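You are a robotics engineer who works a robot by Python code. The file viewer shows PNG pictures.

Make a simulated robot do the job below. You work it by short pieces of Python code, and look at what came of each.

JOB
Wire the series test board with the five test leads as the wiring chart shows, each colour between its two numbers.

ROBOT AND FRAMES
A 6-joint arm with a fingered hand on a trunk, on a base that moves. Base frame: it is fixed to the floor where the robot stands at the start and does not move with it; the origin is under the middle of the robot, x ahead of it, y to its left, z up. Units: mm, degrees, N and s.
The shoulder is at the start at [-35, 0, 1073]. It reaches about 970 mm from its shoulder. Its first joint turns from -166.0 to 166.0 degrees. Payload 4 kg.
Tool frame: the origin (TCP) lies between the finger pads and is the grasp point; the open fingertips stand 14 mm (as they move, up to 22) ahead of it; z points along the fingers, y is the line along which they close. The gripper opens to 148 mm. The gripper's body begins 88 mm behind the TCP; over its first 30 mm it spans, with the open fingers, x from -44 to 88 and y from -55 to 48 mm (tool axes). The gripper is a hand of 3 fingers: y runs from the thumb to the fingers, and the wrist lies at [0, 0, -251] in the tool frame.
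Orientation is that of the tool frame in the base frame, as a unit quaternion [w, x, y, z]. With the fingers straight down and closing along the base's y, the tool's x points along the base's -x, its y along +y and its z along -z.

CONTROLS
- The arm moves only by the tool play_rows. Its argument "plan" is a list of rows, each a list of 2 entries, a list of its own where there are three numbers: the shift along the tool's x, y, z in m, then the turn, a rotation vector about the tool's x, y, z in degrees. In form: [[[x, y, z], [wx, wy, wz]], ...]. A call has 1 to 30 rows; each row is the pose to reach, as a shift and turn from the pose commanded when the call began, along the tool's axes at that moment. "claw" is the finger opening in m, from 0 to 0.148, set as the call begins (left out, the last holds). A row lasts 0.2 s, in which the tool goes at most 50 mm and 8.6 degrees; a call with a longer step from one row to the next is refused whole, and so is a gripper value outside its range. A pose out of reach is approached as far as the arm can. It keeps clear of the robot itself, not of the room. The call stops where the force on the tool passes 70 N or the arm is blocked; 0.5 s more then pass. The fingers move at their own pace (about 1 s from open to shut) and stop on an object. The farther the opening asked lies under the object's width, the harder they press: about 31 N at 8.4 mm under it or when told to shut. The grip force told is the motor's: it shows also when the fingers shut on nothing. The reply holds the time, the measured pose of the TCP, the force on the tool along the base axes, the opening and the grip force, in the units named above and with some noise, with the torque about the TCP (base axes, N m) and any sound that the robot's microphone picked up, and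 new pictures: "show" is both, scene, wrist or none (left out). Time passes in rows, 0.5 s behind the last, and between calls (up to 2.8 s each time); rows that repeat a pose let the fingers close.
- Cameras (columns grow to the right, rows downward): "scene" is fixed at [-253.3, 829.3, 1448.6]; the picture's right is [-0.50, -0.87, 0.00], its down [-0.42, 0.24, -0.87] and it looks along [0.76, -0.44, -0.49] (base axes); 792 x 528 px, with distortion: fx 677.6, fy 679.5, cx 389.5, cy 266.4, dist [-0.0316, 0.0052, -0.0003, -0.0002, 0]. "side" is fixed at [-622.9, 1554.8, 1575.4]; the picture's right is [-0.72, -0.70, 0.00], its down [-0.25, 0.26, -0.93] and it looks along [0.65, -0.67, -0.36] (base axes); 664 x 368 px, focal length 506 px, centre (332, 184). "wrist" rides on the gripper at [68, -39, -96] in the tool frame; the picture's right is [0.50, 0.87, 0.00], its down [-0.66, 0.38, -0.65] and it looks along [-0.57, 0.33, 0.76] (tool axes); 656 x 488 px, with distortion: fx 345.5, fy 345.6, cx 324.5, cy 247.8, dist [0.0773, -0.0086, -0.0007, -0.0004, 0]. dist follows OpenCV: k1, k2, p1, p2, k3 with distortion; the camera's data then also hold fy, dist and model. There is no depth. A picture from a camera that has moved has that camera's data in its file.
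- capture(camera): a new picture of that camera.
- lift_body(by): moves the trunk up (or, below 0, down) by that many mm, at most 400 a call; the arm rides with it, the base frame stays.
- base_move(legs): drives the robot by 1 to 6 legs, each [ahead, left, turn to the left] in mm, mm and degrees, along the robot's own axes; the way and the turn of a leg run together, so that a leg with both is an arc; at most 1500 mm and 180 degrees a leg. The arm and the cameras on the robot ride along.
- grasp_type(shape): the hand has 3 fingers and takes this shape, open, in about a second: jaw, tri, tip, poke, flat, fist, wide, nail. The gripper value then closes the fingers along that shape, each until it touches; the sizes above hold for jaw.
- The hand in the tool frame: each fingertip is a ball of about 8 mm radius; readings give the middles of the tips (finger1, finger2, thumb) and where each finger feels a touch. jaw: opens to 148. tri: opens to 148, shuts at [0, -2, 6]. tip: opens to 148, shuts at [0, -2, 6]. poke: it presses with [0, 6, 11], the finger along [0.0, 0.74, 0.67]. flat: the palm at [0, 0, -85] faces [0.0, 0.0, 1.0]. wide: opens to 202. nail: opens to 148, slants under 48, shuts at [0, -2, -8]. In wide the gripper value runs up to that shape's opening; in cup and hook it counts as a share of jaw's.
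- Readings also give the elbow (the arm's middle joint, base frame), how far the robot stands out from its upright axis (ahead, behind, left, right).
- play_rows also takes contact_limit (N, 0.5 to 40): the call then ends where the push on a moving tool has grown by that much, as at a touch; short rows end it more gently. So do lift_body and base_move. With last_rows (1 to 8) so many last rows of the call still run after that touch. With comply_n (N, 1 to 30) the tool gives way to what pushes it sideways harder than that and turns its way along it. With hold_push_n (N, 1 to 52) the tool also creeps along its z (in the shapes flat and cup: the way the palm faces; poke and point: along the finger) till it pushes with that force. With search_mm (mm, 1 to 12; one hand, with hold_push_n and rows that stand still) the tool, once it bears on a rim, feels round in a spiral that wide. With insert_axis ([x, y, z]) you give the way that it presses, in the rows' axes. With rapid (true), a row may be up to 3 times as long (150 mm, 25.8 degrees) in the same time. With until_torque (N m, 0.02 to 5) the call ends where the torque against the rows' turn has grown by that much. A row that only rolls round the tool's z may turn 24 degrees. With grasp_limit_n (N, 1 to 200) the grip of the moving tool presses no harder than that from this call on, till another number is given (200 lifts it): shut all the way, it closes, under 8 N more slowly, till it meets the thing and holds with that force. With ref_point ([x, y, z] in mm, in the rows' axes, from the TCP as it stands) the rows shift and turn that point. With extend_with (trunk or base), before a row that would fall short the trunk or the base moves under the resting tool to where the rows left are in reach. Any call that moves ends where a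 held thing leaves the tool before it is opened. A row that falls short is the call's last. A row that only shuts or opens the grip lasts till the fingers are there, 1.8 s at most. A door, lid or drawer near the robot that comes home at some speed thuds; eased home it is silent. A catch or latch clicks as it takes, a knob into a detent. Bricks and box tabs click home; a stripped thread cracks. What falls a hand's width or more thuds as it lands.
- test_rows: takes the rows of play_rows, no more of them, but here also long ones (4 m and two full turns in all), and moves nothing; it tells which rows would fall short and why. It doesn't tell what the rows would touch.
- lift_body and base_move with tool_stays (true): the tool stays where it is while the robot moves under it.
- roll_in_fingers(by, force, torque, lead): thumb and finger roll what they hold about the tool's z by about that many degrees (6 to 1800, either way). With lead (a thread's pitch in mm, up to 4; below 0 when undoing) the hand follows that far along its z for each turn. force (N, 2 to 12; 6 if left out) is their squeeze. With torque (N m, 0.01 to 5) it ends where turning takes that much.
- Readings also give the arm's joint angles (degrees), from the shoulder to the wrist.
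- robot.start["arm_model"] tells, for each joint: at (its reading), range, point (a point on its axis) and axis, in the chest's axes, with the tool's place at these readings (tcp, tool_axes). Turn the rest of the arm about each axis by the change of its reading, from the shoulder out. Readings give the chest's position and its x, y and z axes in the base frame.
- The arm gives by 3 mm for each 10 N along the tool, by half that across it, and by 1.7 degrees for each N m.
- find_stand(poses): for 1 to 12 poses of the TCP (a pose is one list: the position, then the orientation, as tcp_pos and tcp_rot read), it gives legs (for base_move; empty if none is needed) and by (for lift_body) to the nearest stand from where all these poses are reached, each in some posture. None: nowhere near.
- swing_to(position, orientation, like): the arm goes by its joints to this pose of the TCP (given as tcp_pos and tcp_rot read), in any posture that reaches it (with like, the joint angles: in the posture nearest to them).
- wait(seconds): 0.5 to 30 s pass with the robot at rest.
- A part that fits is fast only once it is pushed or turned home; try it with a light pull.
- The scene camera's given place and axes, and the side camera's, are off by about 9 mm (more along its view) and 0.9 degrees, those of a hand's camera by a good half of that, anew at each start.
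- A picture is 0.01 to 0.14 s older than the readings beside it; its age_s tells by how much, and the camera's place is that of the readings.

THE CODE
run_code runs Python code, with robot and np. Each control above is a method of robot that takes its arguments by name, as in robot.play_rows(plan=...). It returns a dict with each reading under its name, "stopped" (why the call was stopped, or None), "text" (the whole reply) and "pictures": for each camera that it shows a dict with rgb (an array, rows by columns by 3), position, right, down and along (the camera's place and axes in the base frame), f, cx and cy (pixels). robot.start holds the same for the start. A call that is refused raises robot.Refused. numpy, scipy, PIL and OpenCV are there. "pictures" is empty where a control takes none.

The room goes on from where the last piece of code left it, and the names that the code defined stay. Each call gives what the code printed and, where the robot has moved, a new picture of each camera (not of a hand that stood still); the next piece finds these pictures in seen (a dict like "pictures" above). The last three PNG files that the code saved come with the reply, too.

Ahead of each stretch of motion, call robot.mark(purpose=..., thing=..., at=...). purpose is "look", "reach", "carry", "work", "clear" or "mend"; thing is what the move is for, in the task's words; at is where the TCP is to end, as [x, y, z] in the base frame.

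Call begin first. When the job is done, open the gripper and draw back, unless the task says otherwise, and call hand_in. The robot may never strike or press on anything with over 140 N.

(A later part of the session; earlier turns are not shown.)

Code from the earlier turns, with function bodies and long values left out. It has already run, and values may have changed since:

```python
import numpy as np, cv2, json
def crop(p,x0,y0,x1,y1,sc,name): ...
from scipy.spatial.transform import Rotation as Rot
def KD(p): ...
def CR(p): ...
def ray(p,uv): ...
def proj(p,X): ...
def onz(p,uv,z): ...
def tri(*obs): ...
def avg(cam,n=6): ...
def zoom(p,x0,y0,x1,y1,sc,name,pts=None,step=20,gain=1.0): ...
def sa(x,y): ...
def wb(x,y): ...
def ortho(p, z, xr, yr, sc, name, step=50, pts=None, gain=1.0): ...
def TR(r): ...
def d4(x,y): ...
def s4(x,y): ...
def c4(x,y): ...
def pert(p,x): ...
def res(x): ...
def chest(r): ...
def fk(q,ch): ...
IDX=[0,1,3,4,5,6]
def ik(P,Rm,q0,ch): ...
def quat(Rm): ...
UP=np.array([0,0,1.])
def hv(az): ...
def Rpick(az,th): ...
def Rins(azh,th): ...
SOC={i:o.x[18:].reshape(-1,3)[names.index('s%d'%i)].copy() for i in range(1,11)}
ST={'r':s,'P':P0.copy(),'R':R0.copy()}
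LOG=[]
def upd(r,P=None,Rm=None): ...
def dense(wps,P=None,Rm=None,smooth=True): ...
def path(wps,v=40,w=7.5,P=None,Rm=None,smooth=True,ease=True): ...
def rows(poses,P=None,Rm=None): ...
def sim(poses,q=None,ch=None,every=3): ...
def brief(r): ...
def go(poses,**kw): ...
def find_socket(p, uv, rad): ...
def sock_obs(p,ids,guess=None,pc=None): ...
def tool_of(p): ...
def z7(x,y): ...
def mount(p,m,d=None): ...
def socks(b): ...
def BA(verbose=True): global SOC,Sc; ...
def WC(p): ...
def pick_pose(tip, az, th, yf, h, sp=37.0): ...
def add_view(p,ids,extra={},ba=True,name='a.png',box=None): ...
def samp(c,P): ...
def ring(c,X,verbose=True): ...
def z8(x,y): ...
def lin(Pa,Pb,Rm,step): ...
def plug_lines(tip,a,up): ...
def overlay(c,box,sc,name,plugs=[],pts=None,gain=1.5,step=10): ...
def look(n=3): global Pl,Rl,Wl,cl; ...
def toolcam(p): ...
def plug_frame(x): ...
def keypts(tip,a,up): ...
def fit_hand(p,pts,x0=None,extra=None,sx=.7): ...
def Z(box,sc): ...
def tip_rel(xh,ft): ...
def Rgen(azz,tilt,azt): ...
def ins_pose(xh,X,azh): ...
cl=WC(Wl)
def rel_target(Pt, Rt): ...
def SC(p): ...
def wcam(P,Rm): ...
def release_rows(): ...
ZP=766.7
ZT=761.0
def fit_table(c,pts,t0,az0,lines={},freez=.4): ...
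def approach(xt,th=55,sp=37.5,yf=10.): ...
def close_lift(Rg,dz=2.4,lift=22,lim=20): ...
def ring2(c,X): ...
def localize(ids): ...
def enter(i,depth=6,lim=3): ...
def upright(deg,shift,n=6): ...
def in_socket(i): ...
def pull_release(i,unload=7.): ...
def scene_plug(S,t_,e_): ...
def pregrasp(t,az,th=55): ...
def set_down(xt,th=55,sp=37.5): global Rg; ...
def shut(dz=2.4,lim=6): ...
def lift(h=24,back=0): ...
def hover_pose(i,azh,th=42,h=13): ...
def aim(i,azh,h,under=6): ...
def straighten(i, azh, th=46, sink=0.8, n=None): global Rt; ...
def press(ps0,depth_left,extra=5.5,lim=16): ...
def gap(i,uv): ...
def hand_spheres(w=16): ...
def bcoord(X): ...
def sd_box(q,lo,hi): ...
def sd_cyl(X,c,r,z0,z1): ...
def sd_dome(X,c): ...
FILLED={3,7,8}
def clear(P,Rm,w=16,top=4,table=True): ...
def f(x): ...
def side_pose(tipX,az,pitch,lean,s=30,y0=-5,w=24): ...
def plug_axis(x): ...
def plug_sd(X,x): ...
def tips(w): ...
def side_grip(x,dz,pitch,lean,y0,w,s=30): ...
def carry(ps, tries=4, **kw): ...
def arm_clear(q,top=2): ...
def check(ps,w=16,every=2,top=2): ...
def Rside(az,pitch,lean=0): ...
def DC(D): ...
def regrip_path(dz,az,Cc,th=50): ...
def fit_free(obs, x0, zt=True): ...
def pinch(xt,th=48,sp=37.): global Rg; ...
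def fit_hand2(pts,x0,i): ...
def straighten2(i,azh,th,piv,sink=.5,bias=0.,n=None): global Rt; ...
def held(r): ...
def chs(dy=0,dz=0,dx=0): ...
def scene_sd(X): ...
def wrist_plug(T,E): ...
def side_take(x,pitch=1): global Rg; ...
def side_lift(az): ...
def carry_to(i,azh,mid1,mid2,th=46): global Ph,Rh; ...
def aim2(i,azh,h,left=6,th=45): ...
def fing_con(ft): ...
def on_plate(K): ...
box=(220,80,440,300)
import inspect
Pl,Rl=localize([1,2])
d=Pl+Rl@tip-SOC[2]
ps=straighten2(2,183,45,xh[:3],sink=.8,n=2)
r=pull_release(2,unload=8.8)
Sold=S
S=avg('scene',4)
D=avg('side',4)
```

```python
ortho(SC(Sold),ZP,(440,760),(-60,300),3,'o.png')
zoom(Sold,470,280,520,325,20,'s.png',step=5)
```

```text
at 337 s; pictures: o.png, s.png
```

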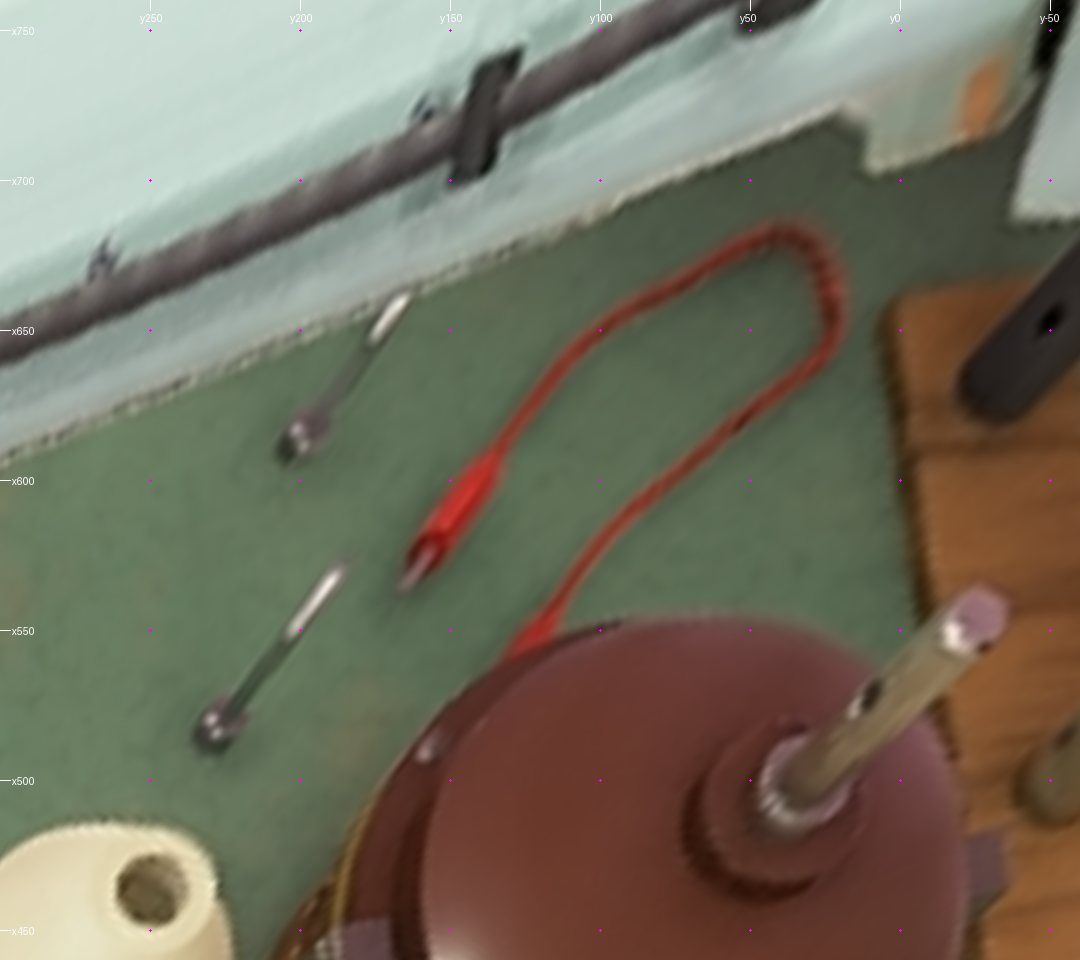

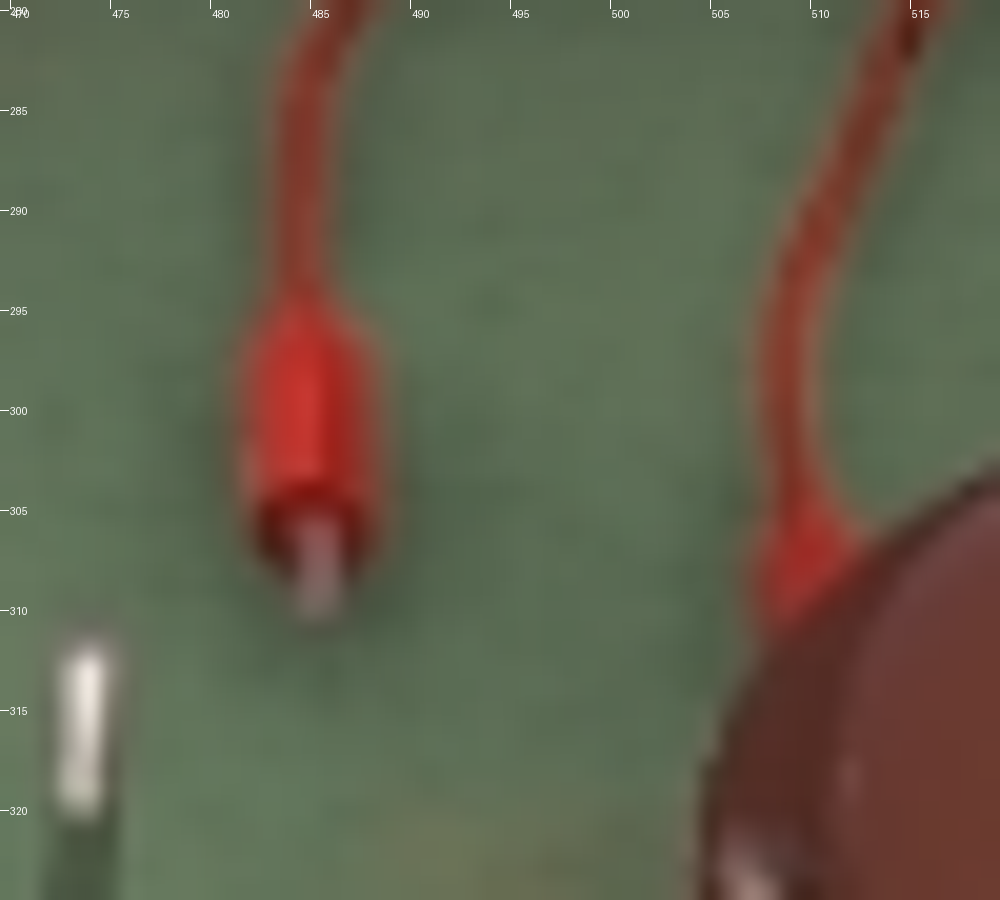

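```python
x=np.array([563.7,164.7,ZP,145,0])
q0=np.array(ST['r']['joint angles']); ch=chest(ST['r'])
qg=np.array([0,30,0,80,0,60,0.])
for flip in (0,):
  for lean in (-20,-15,-10,-5,0,5,10,15,20):
    for pitch in (0,10):
      for w in (26,32):
        Ps,Rs=side_grip(x,0,pitch,lean,-4.2,w)
        q,e=ik(Ps,Rs,qg,ch)
        print(lean,pitch,w,Ps.round(),q[IDX].round(),clear(Ps,Rs,w=w,top=3,),arm_clear(q,1))
```

```text
-20 0 26 [585. 143. 778.] [13. 28. 85. 28. 50. 95.] [(3.2, 'motor', 'f2'), (18.2, 'bolt1', 'th'), (43.2, 'fan', 'wrist')] [(41, 'fan', 'fore')]
-20 0 32 [585. 143. 779.] [13. 28. 85. 28. 51. 95.] [(2.0, 'motor', 'f2'), (16.5, 'bolt1', 'th'), (42.7, 'fan', 'wrist')] [(40, 'fan', 'fore')]
-20 10 26 [584. 143. 781.] [11. 23. 94. 29. 36. 91.] [(-1.9, 'motor', 'f2'), (18.4, 'bolt1', 'th'), (48.4, 'fan', 'wrist')] [(51, 'fan', 'fore')]
-20 10 32 [584. 143. 782.] [11. 23. 94. 29. 37. 91.] [(-2.7, 'motor', 'f2'), (17.0, 'bolt1', 'th'), (47.5, 'fan', 'wrist')] [(51, 'fan', 'fore')]
-15 0 26 [585. 143. 777.] [ 11.  28.  82.  21.  52. 102.] [(5.4, 'motor', 'f2'), (13.6, 'bolt1', 'th'), (33.6, 'fan', 'wrist')] [(27, 'fan', 'fore')]
-15 0 32 [585. 143. 778.] [ 11.  28.  82.  21.  52. 102.] [(4.2, 'motor', 'f2'), (12.4, 'bolt1', 'th'), (33.2, 'fan', 'wrist')] [(27, 'fan', 'fore')]
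-15 10 26 [584. 143. 780.] [  9.  23.  92.  19.  38. 102.] [(0.5, 'motor', 'f2'), (14.5, 'bolt1', 'th'), (37.2, 'fan', 'wrist')] [(39, 'fan', 'fore')]
-15 10 32 [584. 143. 781.] [  9.  23.  92.  18.  38. 102.] [(-0.4, 'motor', 'f2'), (13.0, 'bolt1', 'th'), (36.4, 'fan', 'wrist')] [(38, 'fan', 'fore')]
-10 0 26 [585. 143. 777.] [  9.  29.  79.  14.  55. 108.] [(7.9, 'motor', 'f2'), (9.1, 'bolt1', 'th'), (29.3, 'fan', 'wrist')] [(17, 'fan', 'fore')]
-10 0 32 [585. 143. 777.] [  9.  29.  79.  14.  55. 108.] [(6.7, 'motor', 'f2'), (7.6, 'bolt1', 'th'), (29.0, 'fan', 'wrist')] [(17, 'fan', 'fore')]
-10 10 26 [585. 144. 780.] [  7.  24.  90.   9.  40. 111.] [(3.0, 'motor', 'f2'), (9.6, 'bolt1', 'th'), (30.5, 'fan', 'wrist')] [(29, 'fan', 'fore')]
-10 10 32 [585. 144. 780.] [  7.  24.  90.   9.  40. 111.] [(1.9, 'motor', 'f2'), (8.4, 'bolt1', 'th'), (29.8, 'fan', 'wrist')] [(29, 'fan', 'fore')]
-5 0 26 [586. 144. 776.] [  7.  31.  76.   7.  58. 114.] [(3.6, 'bolt1', 'th'), (10.6, 'motor', 'f2'), (27.3, 'fan', 'wrist')] [(12, 'fan', 'fore')]
-5 0 32 [586. 144. 776.] [  7.  31.  76.   7.  58. 114.] [(2.6, 'bolt1', 'th'), (9.4, 'motor', 'f2'), (27.1, 'fan', 'wrist')] [(12, 'fan', 'fore')]
-5 10 26 [585. 144. 779.] [  5.  25.  87.   1.  44. 119.] [(4.9, 'bolt1', 'th'), (5.5, 'motor', 'f2'), (28.0, 'fan', 'wrist')] [(22, 'fan', 'fore')]
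-5 10 32 [585. 144. 779.] [  5.  25.  87.   1.  44. 119.] [(3.6, 'bolt1', 'th'), (4.3, 'motor', 'f2'), (27.4, 'fan', 'wrist')] [(22, 'fan', 'fore')]
0 0 26 [586. 144. 775.] [  5.  32.  73.   1.  61. 119.] [(-1.9, 'bolt1', 'th'), (13.6, 'motor', 'f2'), (27.2, 'fan', 'wrist')] [(7, 'fan', 'fore')]
0 0 32 [586. 144. 775.] [  5.  32.  73.   1.  61. 119.] [(-3.2, 'bolt1', 'th'), (12.4, 'motor', 'f2'), (27.2, 'fan', 'wrist')] [(7, 'fan', 'fore')]
0 10 26 [585. 145. 778.] [  3.  27.  84.  -6.  48. 126.] [(-1.0, 'bolt1', 'th'), (8.3, 'motor', 'f2'), (27.9, 'fan', 'wrist')] [(18, 'fan', 'fore')]
0 10 32 [585. 145. 778.] [  3.  27.  84.  -6.  48. 126.] [(-1.8, 'bolt1', 'th'), (7.1, 'motor', 'f2'), (27.5, 'fan', 'wrist')] [(18, 'fan', 'fore')]
5 0 26 [586. 144. 777.] [  3.  34.  69.  -4.  66. 123.] [(-5.6, 'bolt1', 'th'), (16.7, 'motor', 'f2'), (26.3, 'fan', 'wrist')] [(5, 'fan', 'fore')]
5 0 32 [586. 144. 777.] [  3.  34.  69.  -4.  66. 123.] [(-6.9, 'bolt1', 'th'), (15.6, 'motor', 'f2'), (26.1, 'fan', 'wrist')] [(5, 'fan', 'fore')]
5 10 26 [585. 145. 777.] [  1.  29.  81. -12.  53. 131.] [(-6.2, 'bolt1', 'th'), (11.3, 'motor', 'f2'), (29.8, 'fan', 'wrist')] [(18, 'fan', 'fore')]
5 10 32 [585. 145. 777.] [  1.  29.  81. -12.  53. 131.] [(-7.6, 'bolt1', 'th'), (10.2, 'motor', 'f2'), (29.5, 'fan', 'wrist')] [(17, 'fan', 'fore')]
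10 0 26 [586. 145. 778.] [  2.  36.  65.  -8.  71. 127.] [(-8.5, 'bolt1', 'th'), (20.3, 'motor', 'f2'), (25.8, 'wall', 'cam')] [(8, 'fan', 'fore')]
10 0 32 [586. 145. 779.] [  2.  36.  65.  -8.  71. 127.] [(-9.7, 'bolt1', 'th'), (19.3, 'motor', 'f2'), (25.8, 'wall', 'cam')] [(7, 'fan', 'fore')]
10 10 26 [586. 146. 778.] [ -1.  31.  77. -17.  58. 135.] [(-9.4, 'bolt1', 'th'), (14.7, 'motor', 'f2'), (31.4, 'fan', 'wrist')] [(19, 'fan', 'fore')]
10 10 32 [586. 146. 779.] [ -1.  31.  77. -17.  58. 135.] [(-10.9, 'bolt1', 'th'), (13.6, 'motor', 'f2'), (30.8, 'fan', 'wrist')] [(18, 'fan', 'fore')]
15 0 26 [587. 145. 780.] [ -0.  39.  61. -13.  76. 129.] [(-10.8, 'bolt1', 'th'), (20.2, 'wall', 'cam'), (24.3, 'motor', 'f2')] [(11, 'fan', 'fore')]
15 0 32 [587. 145. 781.] [ -0.  39.  61. -13.  76. 129.] [(-11.8, 'bolt1', 'th'), (20.2, 'wall', 'cam'), (23.4, 'motor', 'f2')] [(11, 'fan', 'fore')]
15 10 26 [586. 146. 780.] [ -3.  33.  73. -21.  64. 139.] [(-12.3, 'bolt1', 'th'), (18.2, 'motor', 'f2'), (32.4, 'wall', 'cam')] [(22, 'fan', 'fore')]
15 10 32 [586. 146. 781.] [ -3.  33.  73. -21.  64. 139.] [(-13.7, 'bolt1', 'th'), (17.2, 'motor', 'f2'), (32.4, 'wall', 'cam')] [(21, 'fan', 'fore')]
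20 0 26 [587. 146. 782.] [ -2.  42.  57. -17.  81. 131.] [(-12.4, 'bolt1', 'th'), (8.6, 'wall', 'wrist'), (28.5, 'motor', 'f2')] [(16, 'wall', 'fore')]
20 0 32 [587. 146. 783.] [ -2.  42.  56. -17.  82. 131.] [(-12.9, 'bolt1', 'th'), (8.6, 'wall', 'wrist'), (27.7, 'motor', 'f2')] [(16, 'wall', 'fore')]
20 10 26 [586. 147. 781.] [ -4.  36.  69. -24.  70. 141.] [(-14.8, 'bolt1', 'th'), (22.0, 'motor', 'f2'), (26.5, 'wall', 'cam')] [(28, 'fan', 'fore')]
20 10 32 [586. 147. 782.] [ -4.  36.  69. -24.  70. 141.] [(-16.2, 'bolt1', 'th'), (21.0, 'motor', 'f2'), (26.5, 'wall', 'cam')] [(27, 'fan', 'fore')]
at 337 s; pictures: none, as the robot has not moved
```

```python
def circ(c,r,z,n=24): return np.array([[c[0]+r*np.cos(a),c[1]+r*np.sin(a),z] for a in np.linspace(0,2*np.pi,n,endpoint=False)])
F=np.r_[circ((612,150),102,1140),circ((612,150),80,1115)]
zoom(S,410,30,580,150,6,'s.png',pts=proj(SC(S),F)); zoom(D,320,80,400,135,12,'d.png',pts=proj(DC(D),F))
for dz in (0,-8,-15,-22):
  for lean,pitch in ((0,0),(-3,1),(-5,1),(-5,4),(-8,1)):
        Ps,Rs=side_grip(x,dz,pitch,lean,-4.2,30)
        q,e=ik(Ps,Rs,qg,ch)
        print(dz,lean,pitch,Ps.round(),q[IDX].round(),clear(Ps,Rs,w=30,top=3,),arm_clear(q,1))
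print([(l['chest position'],l['trunk travel left (down, up)'],np.round(l['chest axes'][0],3).tolist()) for l in LOG[:4]])
```

```text
0 0 0 [586. 144. 775.] [  5.  32.  73.   1.  61. 119.] [(-2.7, 'bolt1', 'th'), (12.8, 'motor', 'f2'), (27.2, 'fan', 'wrist')] [(7, 'fan', 'fore')]
0 -3 1 [586. 144. 776.] [  6.  31.  76.   4.  58. 117.] [(0.6, 'bolt1', 'th'), (10.4, 'motor', 'f2'), (26.6, 'fan', 'wrist')] [(10, 'fan', 'fore')]
0 -5 1 [585. 144. 776.] [  7.  30.  78.   7.  56. 115.] [(3.0, 'bolt1', 'th'), (9.2, 'motor', 'f2'), (26.9, 'fan', 'wrist')] [(12, 'fan', 'fore')]
0 -5 4 [585. 144. 777.] [  6.  28.  81.   5.  52. 116.] [(3.3, 'bolt1', 'th'), (7.6, 'motor', 'f2'), (26.4, 'fan', 'wrist')] [(13, 'fan', 'fore')]
0 -8 1 [585. 143. 777.] [  8.  29.  79.  11.  54. 111.] [(6.3, 'bolt1', 'th'), (7.6, 'motor', 'f2'), (27.8, 'fan', 'wrist')] [(15, 'fan', 'fore')]
-8 0 0 [585. 144. 775.] [  5.  32.  73.   1.  61. 127.] [(0.2, 'bolt1', 'th'), (15.1, 'motor', 'f2'), (27.2, 'fan', 'wrist')] [(7, 'fan', 'fore')]
-8 -3 1 [585. 144. 776.] [  6.  30.  77.   4.  57. 125.] [(2.6, 'bolt1', 'th'), (12.5, 'motor', 'f2'), (26.6, 'fan', 'wrist')] [(11, 'fan', 'fore')]
-8 -5 1 [585. 144. 776.] [  7.  30.  78.   6.  55. 123.] [(4.7, 'bolt1', 'th'), (11.2, 'motor', 'f2'), (26.9, 'fan', 'wrist')] [(12, 'fan', 'fore')]
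-8 -5 4 [585. 144. 777.] [  6.  28.  81.   4.  51. 125.] [(4.2, 'bolt1', 'th'), (9.9, 'motor', 'f2'), (26.4, 'fan', 'wrist')] [(14, 'fan', 'fore')]
-8 -8 1 [585. 144. 777.] [  8.  29.  81.  10.  53. 120.] [(7.6, 'bolt1', 'th'), (9.2, 'motor', 'f2'), (27.8, 'fan', 'wrist')] [(16, 'fan', 'fore')]
-15 0 0 [585. 145. 775.] [  5.  32.  73.   1.  61. 134.] [(4.3, 'bolt1', 'th'), (18.2, 'motor', 'f2'), (27.2, 'fan', 'wrist')] [(7, 'fan', 'fore')]
-15 -3 1 [585. 145. 776.] [  6.  30.  77.   3.  57. 133.] [(5.8, 'bolt1', 'th'), (15.5, 'motor', 'f2'), (26.6, 'fan', 'wrist')] [(11, 'fan', 'fore')]
-15 -5 1 [585. 145. 776.] [  6.  29.  79.   5.  55. 131.] [(7.4, 'bolt1', 'th'), (14.0, 'motor', 'f2'), (26.9, 'fan', 'wrist')] [(13, 'fan', 'fore')]
-15 -5 4 [584. 145. 777.] [  6.  28.  82.   3.  51. 133.] [(6.3, 'bolt1', 'th'), (13.1, 'motor', 'f2'), (26.4, 'fan', 'wrist')] [(14, 'fan', 'fore')]
-15 -8 1 [584. 144. 777.] [  7.  28.  82.   9.  52. 128.] [(9.9, 'bolt1', 'th'), (11.9, 'motor', 'f2'), (27.8, 'fan', 'wrist')] [(16, 'fan', 'fore')]
-22 0 0 [585. 145. 775.] [  5.  32.  74.   1.  61. 141.] [(9.0, 'bolt1', 'th'), (22.2, 'motor', 'f2'), (27.2, 'fan', 'wrist')] [(8, 'fan', 'fore')]
-22 -3 1 [584. 145. 776.] [  6.  30.  77.   3.  56. 140.] [(9.8, 'bolt1', 'th'), (19.5, 'motor', 'f2'), (26.6, 'fan', 'wrist')] [(11, 'fan', 'fore')]
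-22 -5 1 [584. 145. 776.] [  6.  29.  79.   5.  54. 138.] [(11.1, 'bolt1', 'th'), (18.0, 'motor', 'f2'), (26.9, 'fan', 'wrist')] [(13, 'fan', 'fore')]
-22 -5 4 [584. 145. 777.] [  5.  28.  82.   1.  51. 141.] [(9.5, 'bolt1', 'th'), (17.4, 'motor', 'f2'), (26.4, 'fan', 'wrist')] [(14, 'fan', 'fore')]
-22 -8 1 [584. 145. 777.] [  7.  28.  82.   8.  50. 135.] [(12.8, 'bolt1', 'th'), (15.7, 'motor', 'f2'), (27.8, 'fan', 'wrist')] [(16, 'fan', 'fore')]
[([-64.1, -0.5, 1076.9], [-225.0, 92.0], [0.986, 0.0, -0.169]), ([-63.1, 198.6, 1076.6], [-225.0, 92.0], [0.986, -0.002, -0.169]), ([-56.1, 198.3, 929.1], [-75.0, 242.0], [0.974, -0.001, -0.226]), ([-56.1, 198.2, 929.0], [-75.0, 242.0], [0.974, -0.001, -0.226])]
at 337 s; pictures: s.png, d.png
```

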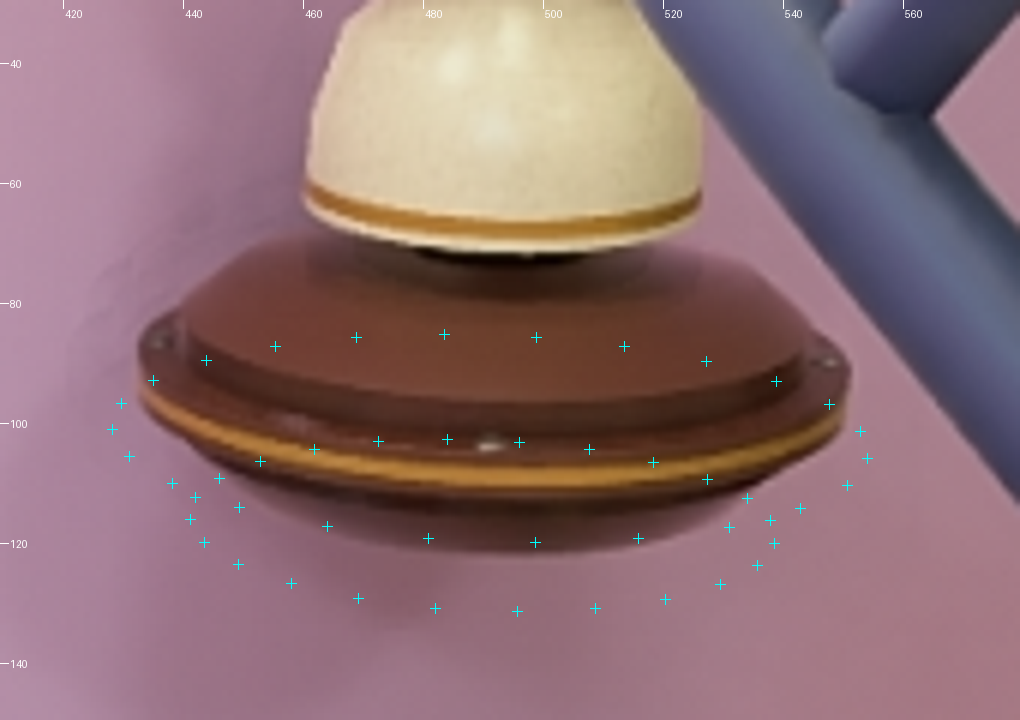

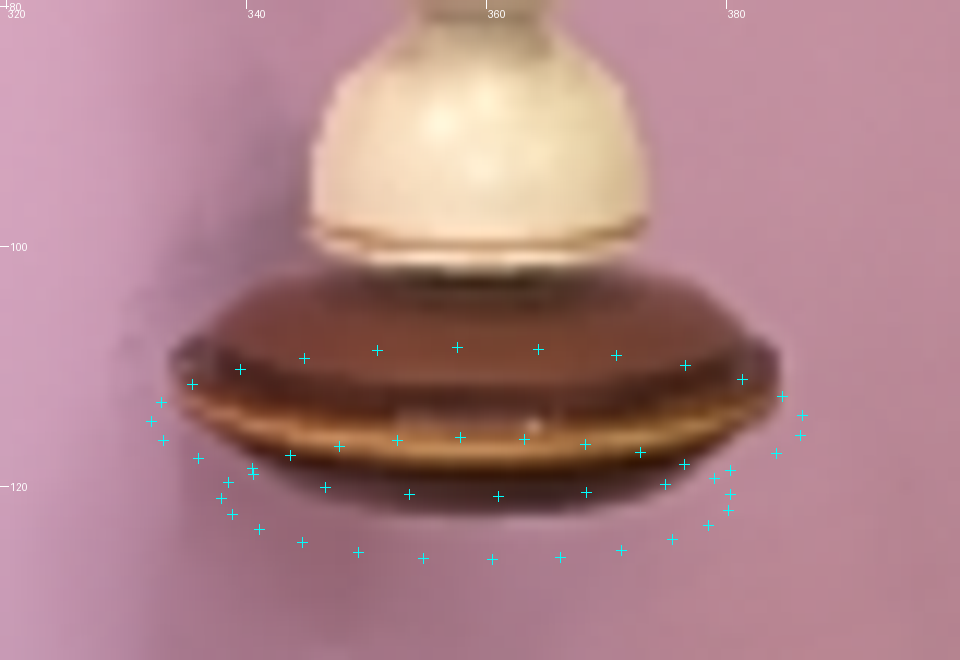

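```python
def Rlean(az,b,dr): return Rot.from_rotvec(np.radians(b)*hv(dr+90)).as_matrix()@Rside(az,0,0)
Ps,Rs=side_grip(x,-10,1,-4,-4.2,30)
P0=ST['P'].copy(); R0=ST['R']
print(np.degrees(Rot.from_matrix(R0@Rlean(273,45,183).T).magnitude()))
wps=[(np.array([405,690,895.]),Rlean(262,42,186)),(np.array([425,470,945.]),Rlean(205,36,188)),(np.array([510,250,905.]),Rlean(152,36,190)),(np.array([566,160,842.]),Rlean(136,28,192)),(Ps+[-3,0,25],Rlean(135,15,200))]
ps=path(wps,v=38,w=7.5)
print(len(ps)); o=check(ps,w=30,top=3,every=1)
print(robot.test_rows(plan=rows(ps))['text'])
ps2=path([(Ps+UP*10,Rlean(135,7,210)),(Ps+UP*2.5,Rs)],v=8,w=4,P=ps[-1][0],Rm=ps[-1][1])
for p_,r_ in ps2:
    q,e=ik(p_,r_,qg,ch); print(p_.round(),clear(p_,r_,w=30,top=3),arm_clear(q,1))
```

```text
1.723995153701461e-14
24
0 [426. 718. 856.] [-64.  34.  82. -68.  53. 102.] dq2 [(23.0, 'plug2', 'f1'), (29.8, 'plate', 'th'), (32.4, 'plug3', 'f2')] [(161, 'dome2', 'fore')] 
1 [415. 704. 876.] [-65.  29.  86. -65.  53. 105.] dq4 [(43.1, 'plug2', 'f1'), (47.0, 'plug3', 'f2'), (54.3, 'plate', 'th')] [(181, 'dome2', 'fore')] 
2 [407. 680. 895.] [-64.  24.  91. -64.  52. 110.] dq5 [(66.8, 'plug3', 'f2'), (68.1, 'plug2', 'f1'), (76.9, 'plate', 'th')] [(201, 'dome2', 'fore')] 
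3 [408. 654. 903.] [-63.  20.  95. -63.  51. 116.] dq6 [(72.7, 'plug3', 'f1'), (83.7, 'dome2', 'th'), (85.9, 'plate', 'th')] [(210, 'dome2', 'fore')] 
4 [411. 626. 910.] [-61.  16.  98. -62.  49. 122.] dq6 [(83.5, 'plug5', 'f2'), (83.6, 'plug3', 'f1'), (89.2, 'dome2', 'th')] [(218, 'dome2', 'fore')] 
5 [413. 599. 916.] [-59.  13. 102. -61.  48. 127.] dq5 [(85.7, 'plug5', 'f2'), (92.2, 'plug6', 'f2'), (99.1, 'dome2', 'th')] [(228, 'dome2', 'fore')] 
6 [416. 571. 922.] [-57.   9. 105. -59.  46. 131.] dq4 [(90.8, 'plug5', 'f1'), (91.9, 'plug6', 'f2'), (101.8, 'plug7', 'f2')] [(241, 'dome2', 'fore')] 
7 [418. 544. 928.] [-54.   6. 108. -57.  44. 135.] dq4 [(97.1, 'plug6', 'f1'), (98.0, 'plug5', 'th'), (99.2, 'plug7', 'f2')] [(255, 'dome2', 'fore')] 
8 [421. 516. 935.] [-51.   2. 110. -55.  42. 138.] dq3 [(96.8, 'gloop', 'f1'), (102.2, 'plug6', 'th'), (103.1, 'plug7', 'f2')] [(258, 'gloop', 'fore')] 
9 [424. 488. 939.] [-48.  -1. 113. -52.  40. 141.] dq3 [(73.6, 'gloop', 'f1'), (106.1, 'plug7', 'th'), (107.2, 'plug8', 'f2')] [(253, 'gloop', 'fore')] 
10 [431. 460. 940.] [-44.  -4. 115. -50.  37. 143.] dq4 [(52.1, 'gloop', 'f1'), (106.5, 'plug8', 'th'), (106.9, 'plug7', 'th')] [(245, 'gloop', 'fore')] 
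11 [440. 431. 938.] [-39.  -5. 117. -47.  34. 144.] dq5 [(35.0, 'gloop', 'f1'), (100.6, 'plug8', 'th'), (101.5, 'plug9', 'f2')] [(236, 'gloop', 'fore')] 
12 [452. 401. 932.] [-33.  -6. 118. -43.  30. 145.] dq5 [(29.5, 'gloop', 'f1'), (92.0, 'plug9', 'th'), (93.7, 'plug10', 'f2')] [(225, 'fan', 'fore')] 
13 [463. 371. 927.] [-28.  -7. 119. -38.  26. 144.] dq6 [(35.4, 'gloop', 'th'), (84.8, 'plug10', 'th'), (85.9, 'plug9', 'th')] [(198, 'fan', 'fore')] 
14 [475. 342. 922.] [-22.  -7. 120. -30.  22. 141.] dq7 [(39.8, 'gloop', 'th'), (77.1, 'plug10', 'th'), (80.6, 'dome1', 'f2')] [(172, 'fan', 'fore')] 
15 [486. 312. 916.] [-16.  -7. 120. -20.  19. 134.] dq10 [(51.9, 'gloop', 'th'), (76.0, 'dome1', 'f2'), (80.9, 'plug10', 'th')] [(147, 'fan', 'fore')] 
16 [498. 282. 911.] [-10.  -6. 119.  -7.  18. 126.] dq13 [(69.1, 'gloop', 'th'), (77.1, 'dome1', 'f2'), (89.1, 'motor', 'f2')] [(125, 'fan', 'fore')] 
17 [511. 251. 902.] [ -5.  -4. 118.   7.  18. 116.] dq14 [(68.6, 'motor', 'f2'), (73.2, 'bolt2', 'f2'), (83.0, 'dome1', 'f2')] [(101, 'fan', 'fore')] 
18 [527. 223. 886.] [ -0.   0. 115.  16.  20. 109.] dq9 [(48.5, 'motor', 'f2'), (52.1, 'bolt2', 'f2'), (68.3, 'fan', 'wrist')] [(75, 'fan', 'fore')] 
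19 [544. 196. 867.] [  4.   5. 111.  21.  22. 107.] dq5 [(31.2, 'motor', 'f2'), (37.8, 'bolt2', 'f2'), (46.1, 'fan', 'wrist')] [(53, 'fan', 'fore')] 
20 [560. 169. 848.] [  7.   9. 106.  24.  26. 107.] dq5 [(18.3, 'motor', 'f2'), (31.6, 'fan', 'wrist'), (43.8, 'bolt2', 'f2')] [(39, 'fan', 'fore')] 
21 [572. 154. 825.] [  8.  15.  99.  19.  33. 113.] dq7 [(11.7, 'motor', 'f2'), (17.8, 'fan', 'wrist'), (27.8, 'bolt1', 'th')] [(25, 'fan', 'fore')] 
22 [579. 147. 809.] [  8.  20.  92.  15.  40. 117.] dq7 [(7.4, 'motor', 'f2'), (10.3, 'fan', 'wrist'), (21.9, 'bolt1', 'th')] [(18, 'fan', 'fore')] 
23 [582. 144. 801.] [  8.  22.  89.  13.  43. 118.] dq3 [(6.0, 'motor', 'f2'), (11.2, 'fan', 'wrist'), (19.7, 'bolt1', 'th')] [(15, 'fan', 'fore')] 
every row is in reach
fingertips at the last pose, as now bent (base frame): [[589.0, 133.0, 797.0], [574.0, 148.0, 794.0], [593.0, 154.0, 800.0]]
[582. 144. 799.] [(6.4, 'motor', 'f2'), (11.2, 'fan', 'wrist'), (18.4, 'bolt1', 'th')] [(13, 'fan', 'fore')]
[583. 144. 793.] [(7.7, 'motor', 'f2'), (13.1, 'fan', 'wrist'), (15.2, 'bolt1', 'th')] [(11, 'fan', 'fore')]
[585. 144. 787.] [(10.4, 'motor', 'f2'), (10.6, 'bolt1', 'th'), (17.5, 'fan', 'wrist')] [(7, 'fan', 'fore')]
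[585. 144. 781.] [(6.9, 'bolt1', 'th'), (11.9, 'motor', 'f2'), (22.0, 'fan', 'wrist')] [(8, 'fan', 'fore')]
[585. 144. 778.] [(5.7, 'bolt1', 'th'), (12.6, 'motor', 'f2'), (24.2, 'fan', 'wrist')] [(10, 'fan', 'fore')]
at 337 s; pictures: scene, wrist, side
```

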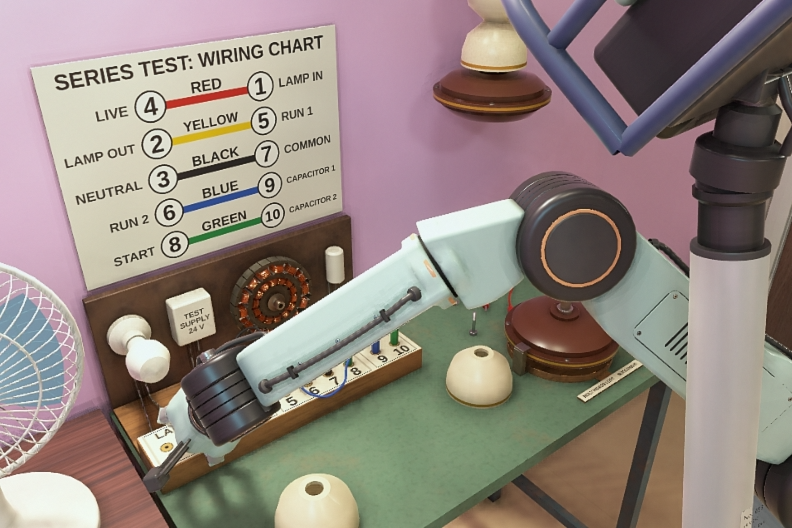

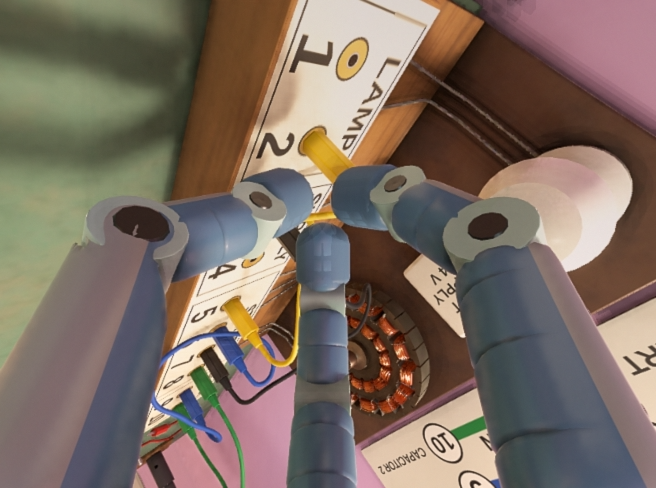

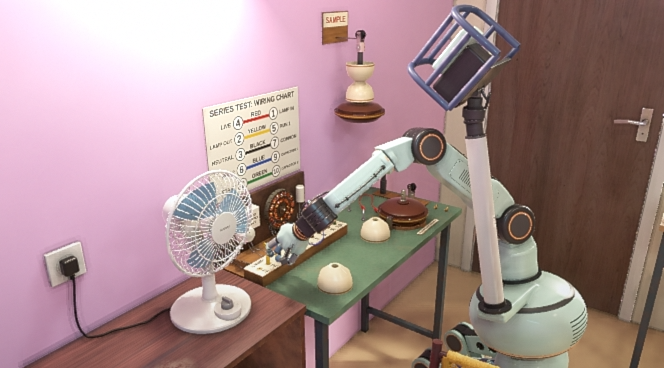

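```python
wps=[(np.array([405,690,895.]),Rlean(262,41,186)),(np.array([420,470,940.]),Rlean(205,30,188)),(np.array([508,250,900.]),Rlean(152,29,190)),(np.array([568,162,840.]),Rlean(136,27,192)),(Ps+[0,1,24],Rlean(135,15,200))]
ps=path(wps,v=34,w=7)
o=check(ps,w=30,top=2,every=3)
tr=robot.test_rows(plan=rows(ps))['text']; print(tr)
if tr.startswith('every row'):
    robot.mark(purpose='reach',thing='red lead, first plug',at=ps[-1][0].tolist())
    r=go(ps,claw=.030)
    ft=look(); zoom(Wl,200,100,460,360,4,'z.png')
```

```text
0 [427. 719. 855.] [-64.  34.  82. -67.  53. 101.] dq2 [(22.3, 'plug2', 'f1'), (28.5, 'plate', 'th')] [(160, 'dome2', 'fore')] 
3 [407. 662. 900.] [-63.  22.  92. -60.  52. 112.] dq5 [(70.3, 'plug3', 'f1'), (80.3, 'plug2', 'f1')] [(211, 'dome2', 'fore')] 
6 [412. 587. 916.] [-58.  12. 101. -54.  49. 123.] dq3 [(86.6, 'plug5', 'f1'), (92.0, 'plug6', 'f2')] [(239, 'dome2', 'fore')] 
9 [417. 512. 931.] [-50.   3. 108. -46.  45. 130.] dq3 [(95.1, 'gloop', 'f1'), (100.6, 'plug7', 'f1')] [(254, 'gloop', 'fore')] 
12 [435. 433. 933.] [-38.  -4. 113. -35.  38. 133.] dq4 [(39.3, 'gloop', 'f1'), (98.3, 'plug9', 'f1')] [(231, 'gloop', 'fore')] 
15 [468. 350. 918.] [-23.  -5. 115. -22.  31. 131.] dq5 [(40.0, 'gloop', 'th'), (74.8, 'plug10', 'th')] [(165, 'fan', 'fore')] 
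18 [502. 267. 902.] [ -8.  -3. 114.  -1.  27. 122.] dq7 [(76.4, 'gloop', 'th'), (77.3, 'motor', 'f2')] [(93, 'fan', 'fore')] 
21 [547. 193. 861.] [  4.   7. 107.  17.  27. 112.] dq5 [(30.0, 'motor', 'f2'), (31.0, 'fan', 'wrist')] [(38, 'fan', 'fore')] 
24 [582. 148. 807.] [  8.  20.  92.  14.  40. 117.] dq6 [(8.6, 'motor', 'f2'), (9.9, 'fan', 'wrist')] [(17, 'fan', 'fore')] 
25 [585. 145. 800.] [  8.  23.  89.  13.  43. 119.] dq3 [(8.2, 'motor', 'f2'), (11.6, 'fan', 'wrist')] [(14, 'fan', 'fore')] 
every row is in reach
fingertips at the last pose, as now bent (base frame): [[592.0, 134.0, 796.0], [577.0, 149.0, 793.0], [596.0, 155.0, 799.0]]
stopped None | time 343.0 | tcp_pos [586.8, 145.6, 801.1] | tcp_rot [-0.087, 0.916, -0.379, 0.096] | ft_force [0.2, -0.7, 0.9] | wrist_torque [0.06, -0.01, 0.0] | width 29.0 | grip_force 0.1 | fingertips [[20.0, 10.5, 6.5], [-20.2, 11.2, 6.5], [0.2, -22.7, 5.4]] | joint angles [8.1, 22.8, 0.0, 88.1, 12.6, 43.6, 119.0] | joints allow a turn about the tool's z of [50.0, -290.0] | trunk travel left (down, up) [-76.0, 241.0] | robot x, y, heading [0.9, 197.0, -0.4] | chest position [-56.2, 197.6, 928.7]
tool [584.93 146.29 800.35] cmd [584.95 145.3  799.93] tips [[593.3, 125.3, 793.8], [564.9, 153.4, 789.2], [601.8, 162.4, 800.4]]
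at 343 s; pictures: scene, wrist, side, z.png
```

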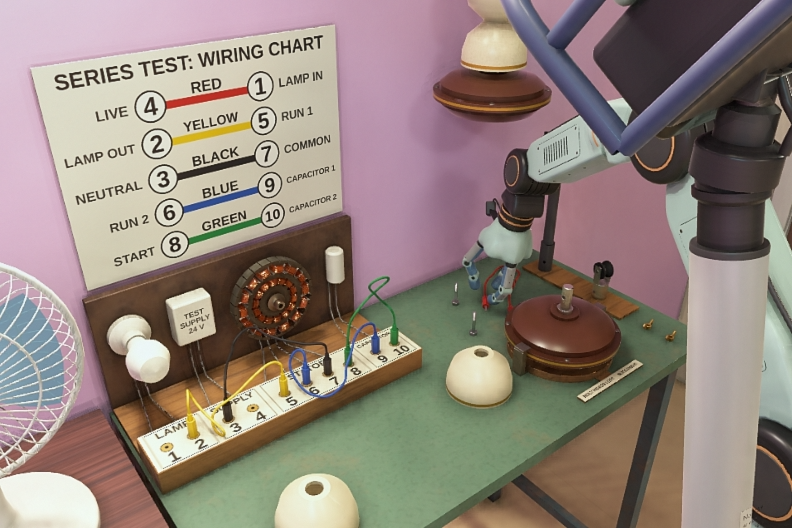

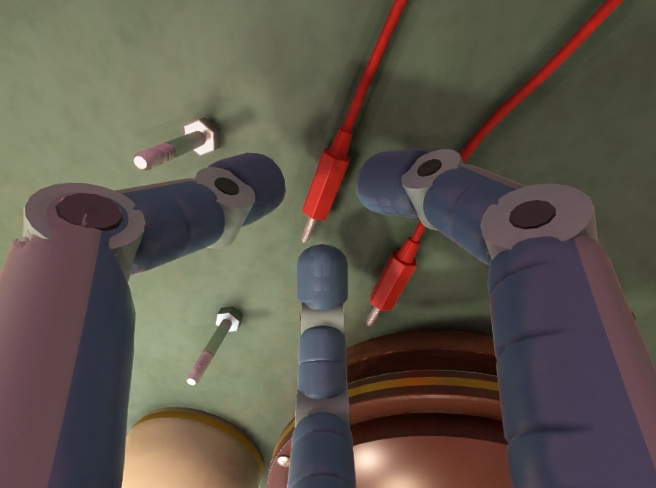

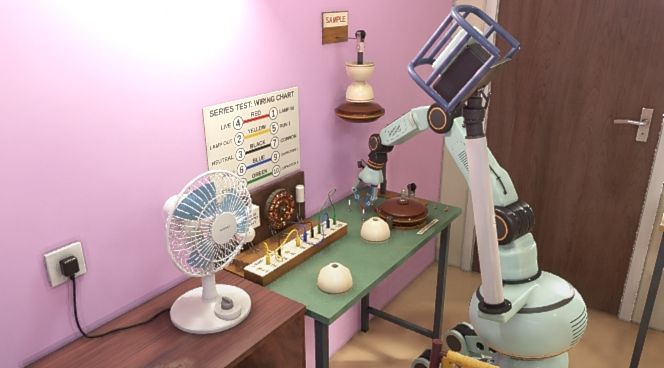

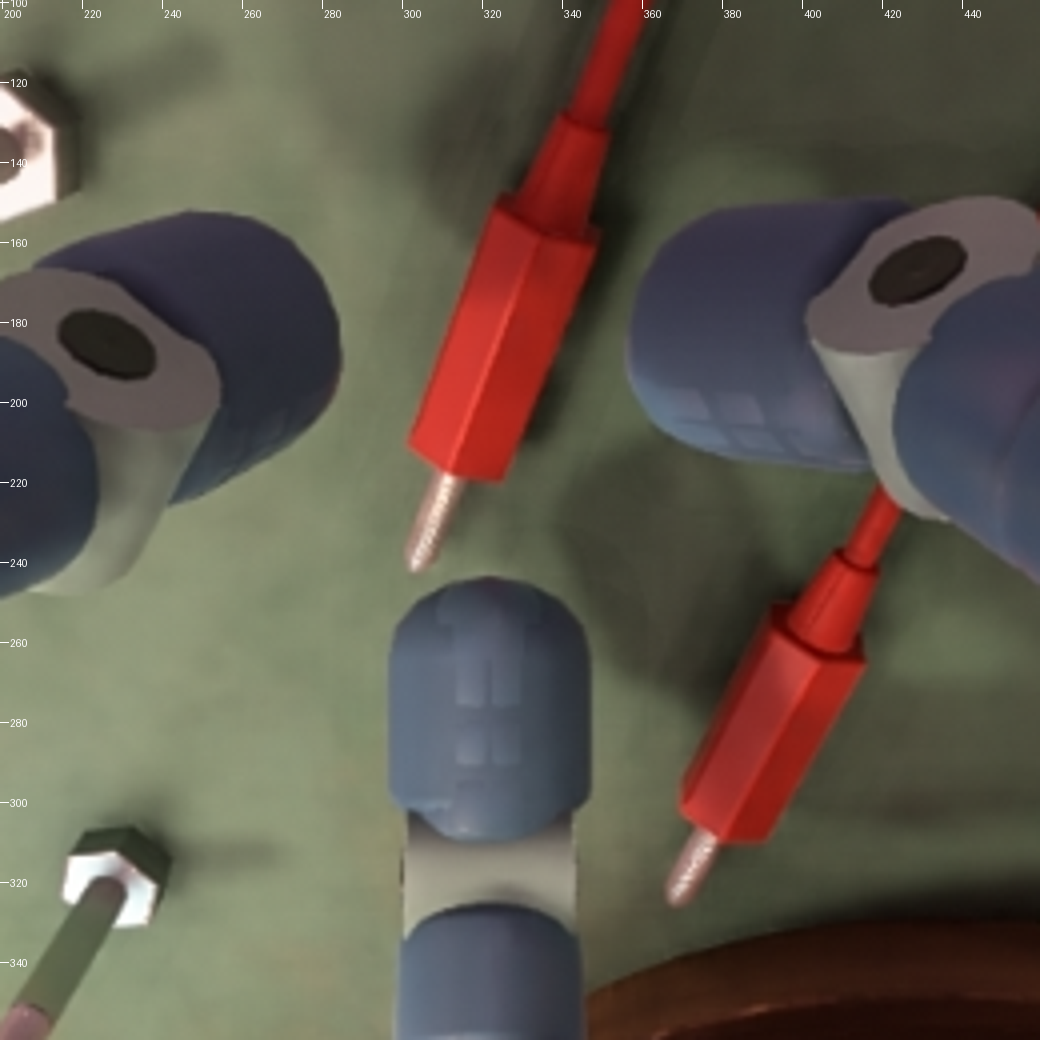

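```python
z=Z((200,100),4)
x=wrist_plug(z(414,572),z(587,124)); print(x)
print('bolt1',onz(cl,(198,137),ZT+5),onz(cl,(140,162),808),'bolt2',onz(cl,(227,322),ZT+5),onz(cl,(191,381),808))
print('plug2',onz(cl,z(675,903),ZP),onz(cl,z(857,563),ZP))
S=avg('scene',4); D=avg('side',4); Sred=S; Dred=D
zoom(S,130,300,430,500,4,'s.png'); zoom(D,235,185,355,290,9,'d.png')
for dz in(-5,-8,-10):
    Ps,Rs=side_grip(x,dz,1,-3,-4.2,30); q,e=ik(Ps,Rs,qg,ch); print(dz,Ps,clear(Ps,Rs,w=30,top=3),arm_clear(q,1))
```

```text
len 54.22749799607219 az 145.29385442795015
[562.97 166.99 766.7  145.29   0.  ]
bolt1 [618.96 197.24 766.  ] [618.82 195.64 808.  ] bolt2 [522.36 223.58 766.  ] [524.21 221.95 808.  ]
plug2 [510.62 145.76 766.7 ] [555.83 116.58 766.7 ]
-5 [584.67 146.51 775.74] [(-0.3, 'bolt1', 'th'), (11.4, 'motor', 'f2'), (26.6, 'fan', 'wrist')] [(11, 'fan', 'fore')]
-8 [584.5  146.67 775.74] [(0.5, 'bolt1', 'th'), (12.4, 'motor', 'f2'), (26.6, 'fan', 'wrist')] [(11, 'fan', 'fore')]
-10 [584.39 146.78 775.74] [(1.2, 'bolt1', 'th'), (13.2, 'motor', 'f2'), (26.6, 'fan', 'wrist')] [(11, 'fan', 'fore')]
at 343 s; pictures: s.png, d.png
```

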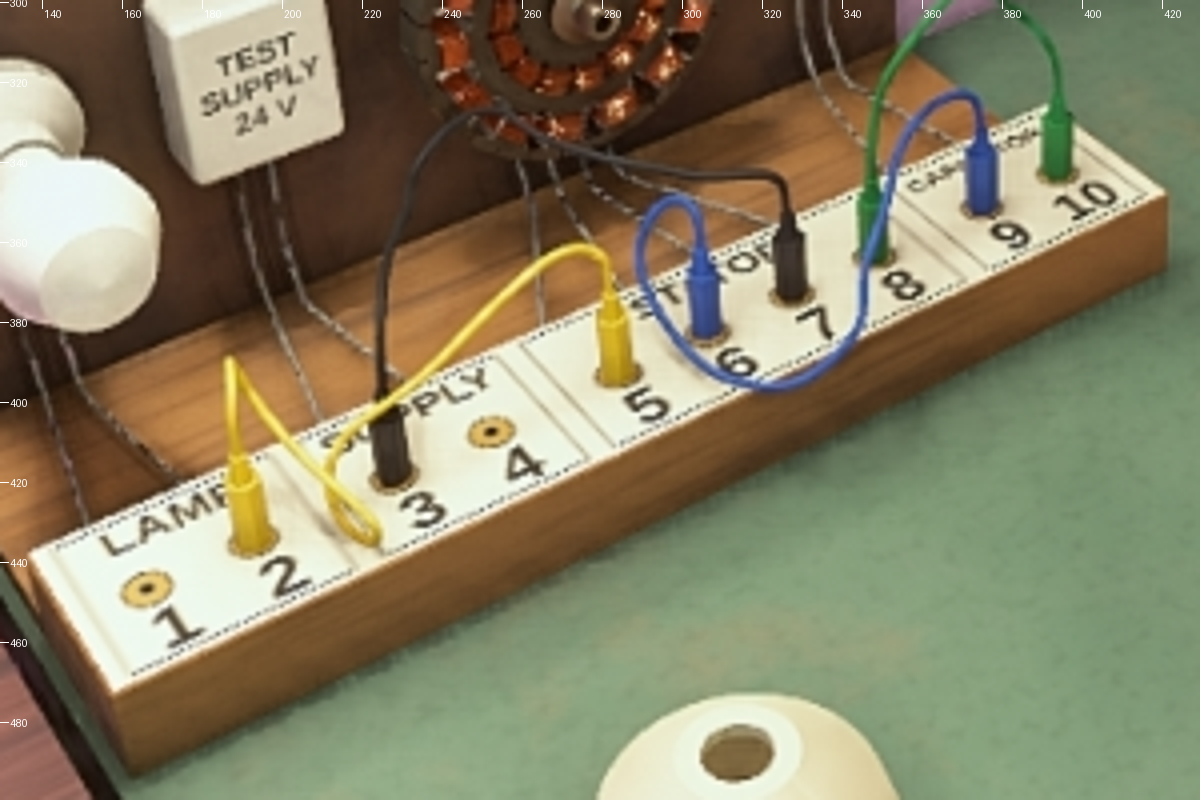

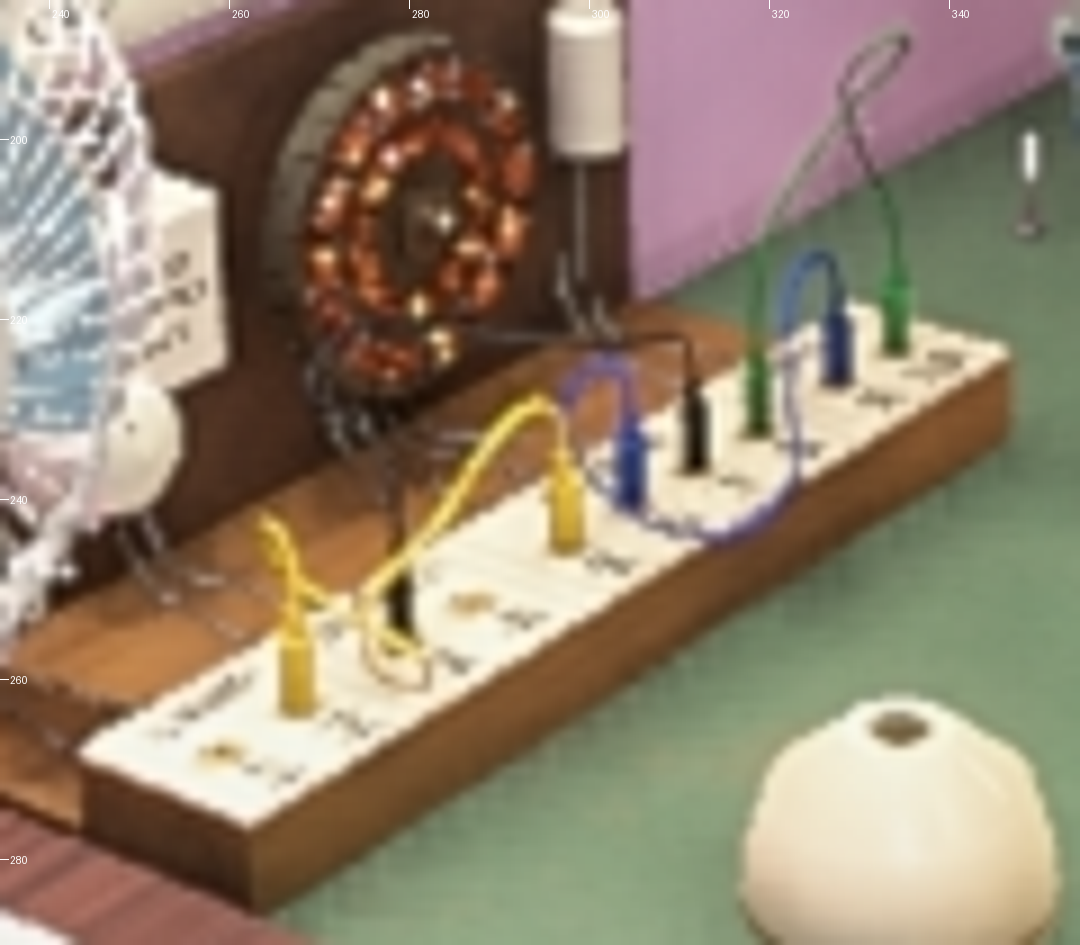

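```python
from scipy.interpolate import splprep,splev
zs=Z((130,300),4); zd=Z((235,185),9)
cs=[(612,300),(610,275),(600,255),(582,247),(550,258),(510,292),(470,335),(425,378),(385,405),(350,428),(332,455),(329,485),(338,515),(358,538),(375,541),(372,520),(350,497),(325,475),(290,440),(260,405),(242,372),(232,360),(230,385),(232,420),(238,455)]
cd=[(566,465),(563,435),(553,412),(537,401),(515,418),(490,452),(465,490),(440,525),(410,560),(380,585),(362,610),(372,635),(400,650),(420,652),(415,642),(390,628),(355,612),(320,600),(292,580),(272,552),(264,520),(278,528),(290,560),(295,600)]
def dens(c,zf,n):
    a=np.array([zf(*p) for p in c]); t,_=splprep(a.T,s=0); return np.array(splev(np.linspace(0,1,n),t)).T
A=dens(cs,zs,60); B=dens(cd,zd,200)
cS,cD=SC(Sred),DC(Dred)
def tri2(u,v):
    o1,d1=ray(cS,u);o2,d2=ray(cD,v); t=np.linalg.lstsq(np.c_[d1,-d2],o2-o1,rcond=None)[0]; p1=o1+d1*t[0];p2=o2+d2*t[1]; return p1,np.linalg.norm(p1-p2)
for k,uv,vv in((5,(617,375),(566,548)),(4,(491,432),(470,602)),(1,(147,589),(220,751)),(2,(252,540),(297,708))): print(k,tri2(zs(*uv),zd(*vv)),SOC[k])
for i in range(0,60,2):
    c=[(tri2(A[i],B[j]),j) for j in range(max(0,int(i/60*200)-25),min(200,int(i/60*200)+25))]
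    (p,e),j=min(c,key=lambda t:t[0][1]); print(i,j,p.round(),round(e,1))
```

```text
5 (array([488.48, 588.32, 800.58]), np.float64(0.8782090657034487)) [488.6  587.86 801.08]
4 (array([482.05, 638.96, 799.97]), np.float64(0.08194305569191448)) [481.05 639.38 801.08]
1 (array([462.25, 765.52, 801.16]), np.float64(0.18293336886908346)) [462.49 765.99 801.08]
2 (array([468.76, 728.58, 800.62]), np.float64(0.998455028449026)) [467.99 728.45 801.08]
0 2 [486. 588. 837.] 0.5
2 10 [489. 587. 847.] 0.3
4 17 [491. 592. 857.] 0.1
6 24 [492. 602. 860.] 0.0
8 26 [479. 615. 867.] 0.0
10 31 [475. 624. 865.] 0.2
12 39 [476. 632. 859.] 0.0
14 46 [475. 640. 854.] 0.0
16 53 [473. 648. 849.] 0.1
18 59 [470. 657. 846.] 0.1
20 64 [465. 666. 846.] 0.1
22 67 [456. 677. 850.] 0.1
24 67 [442. 688. 859.] 0.0
26 72 [437. 697. 859.] 0.1
28 95 [470. 697. 824.] 0.2
30 101 [460. 702. 821.] 0.1
32 109 [445. 704. 822.] 0.2
34 115 [431. 703. 822.] 2.8
36 115 [436. 694. 812.] 8.2
38 113 [448. 694. 815.] 0.6
40 124 [448. 700. 826.] 0.3
42 133 [458. 703. 828.] 0.4
44 141 [469. 707. 830.] 0.2
46 150 [481. 710. 831.] 0.3
48 158 [488. 714. 837.] 0.3
50 184 [482. 718. 853.] 0.1
52 176 [489. 720. 860.] 0.1
54 181 [475. 725. 863.] 0.5
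56 188 [468. 727. 856.] 0.3
58 196 [469. 728. 845.] 0.5
at 343 s; pictures: none, as the robot has not moved
```

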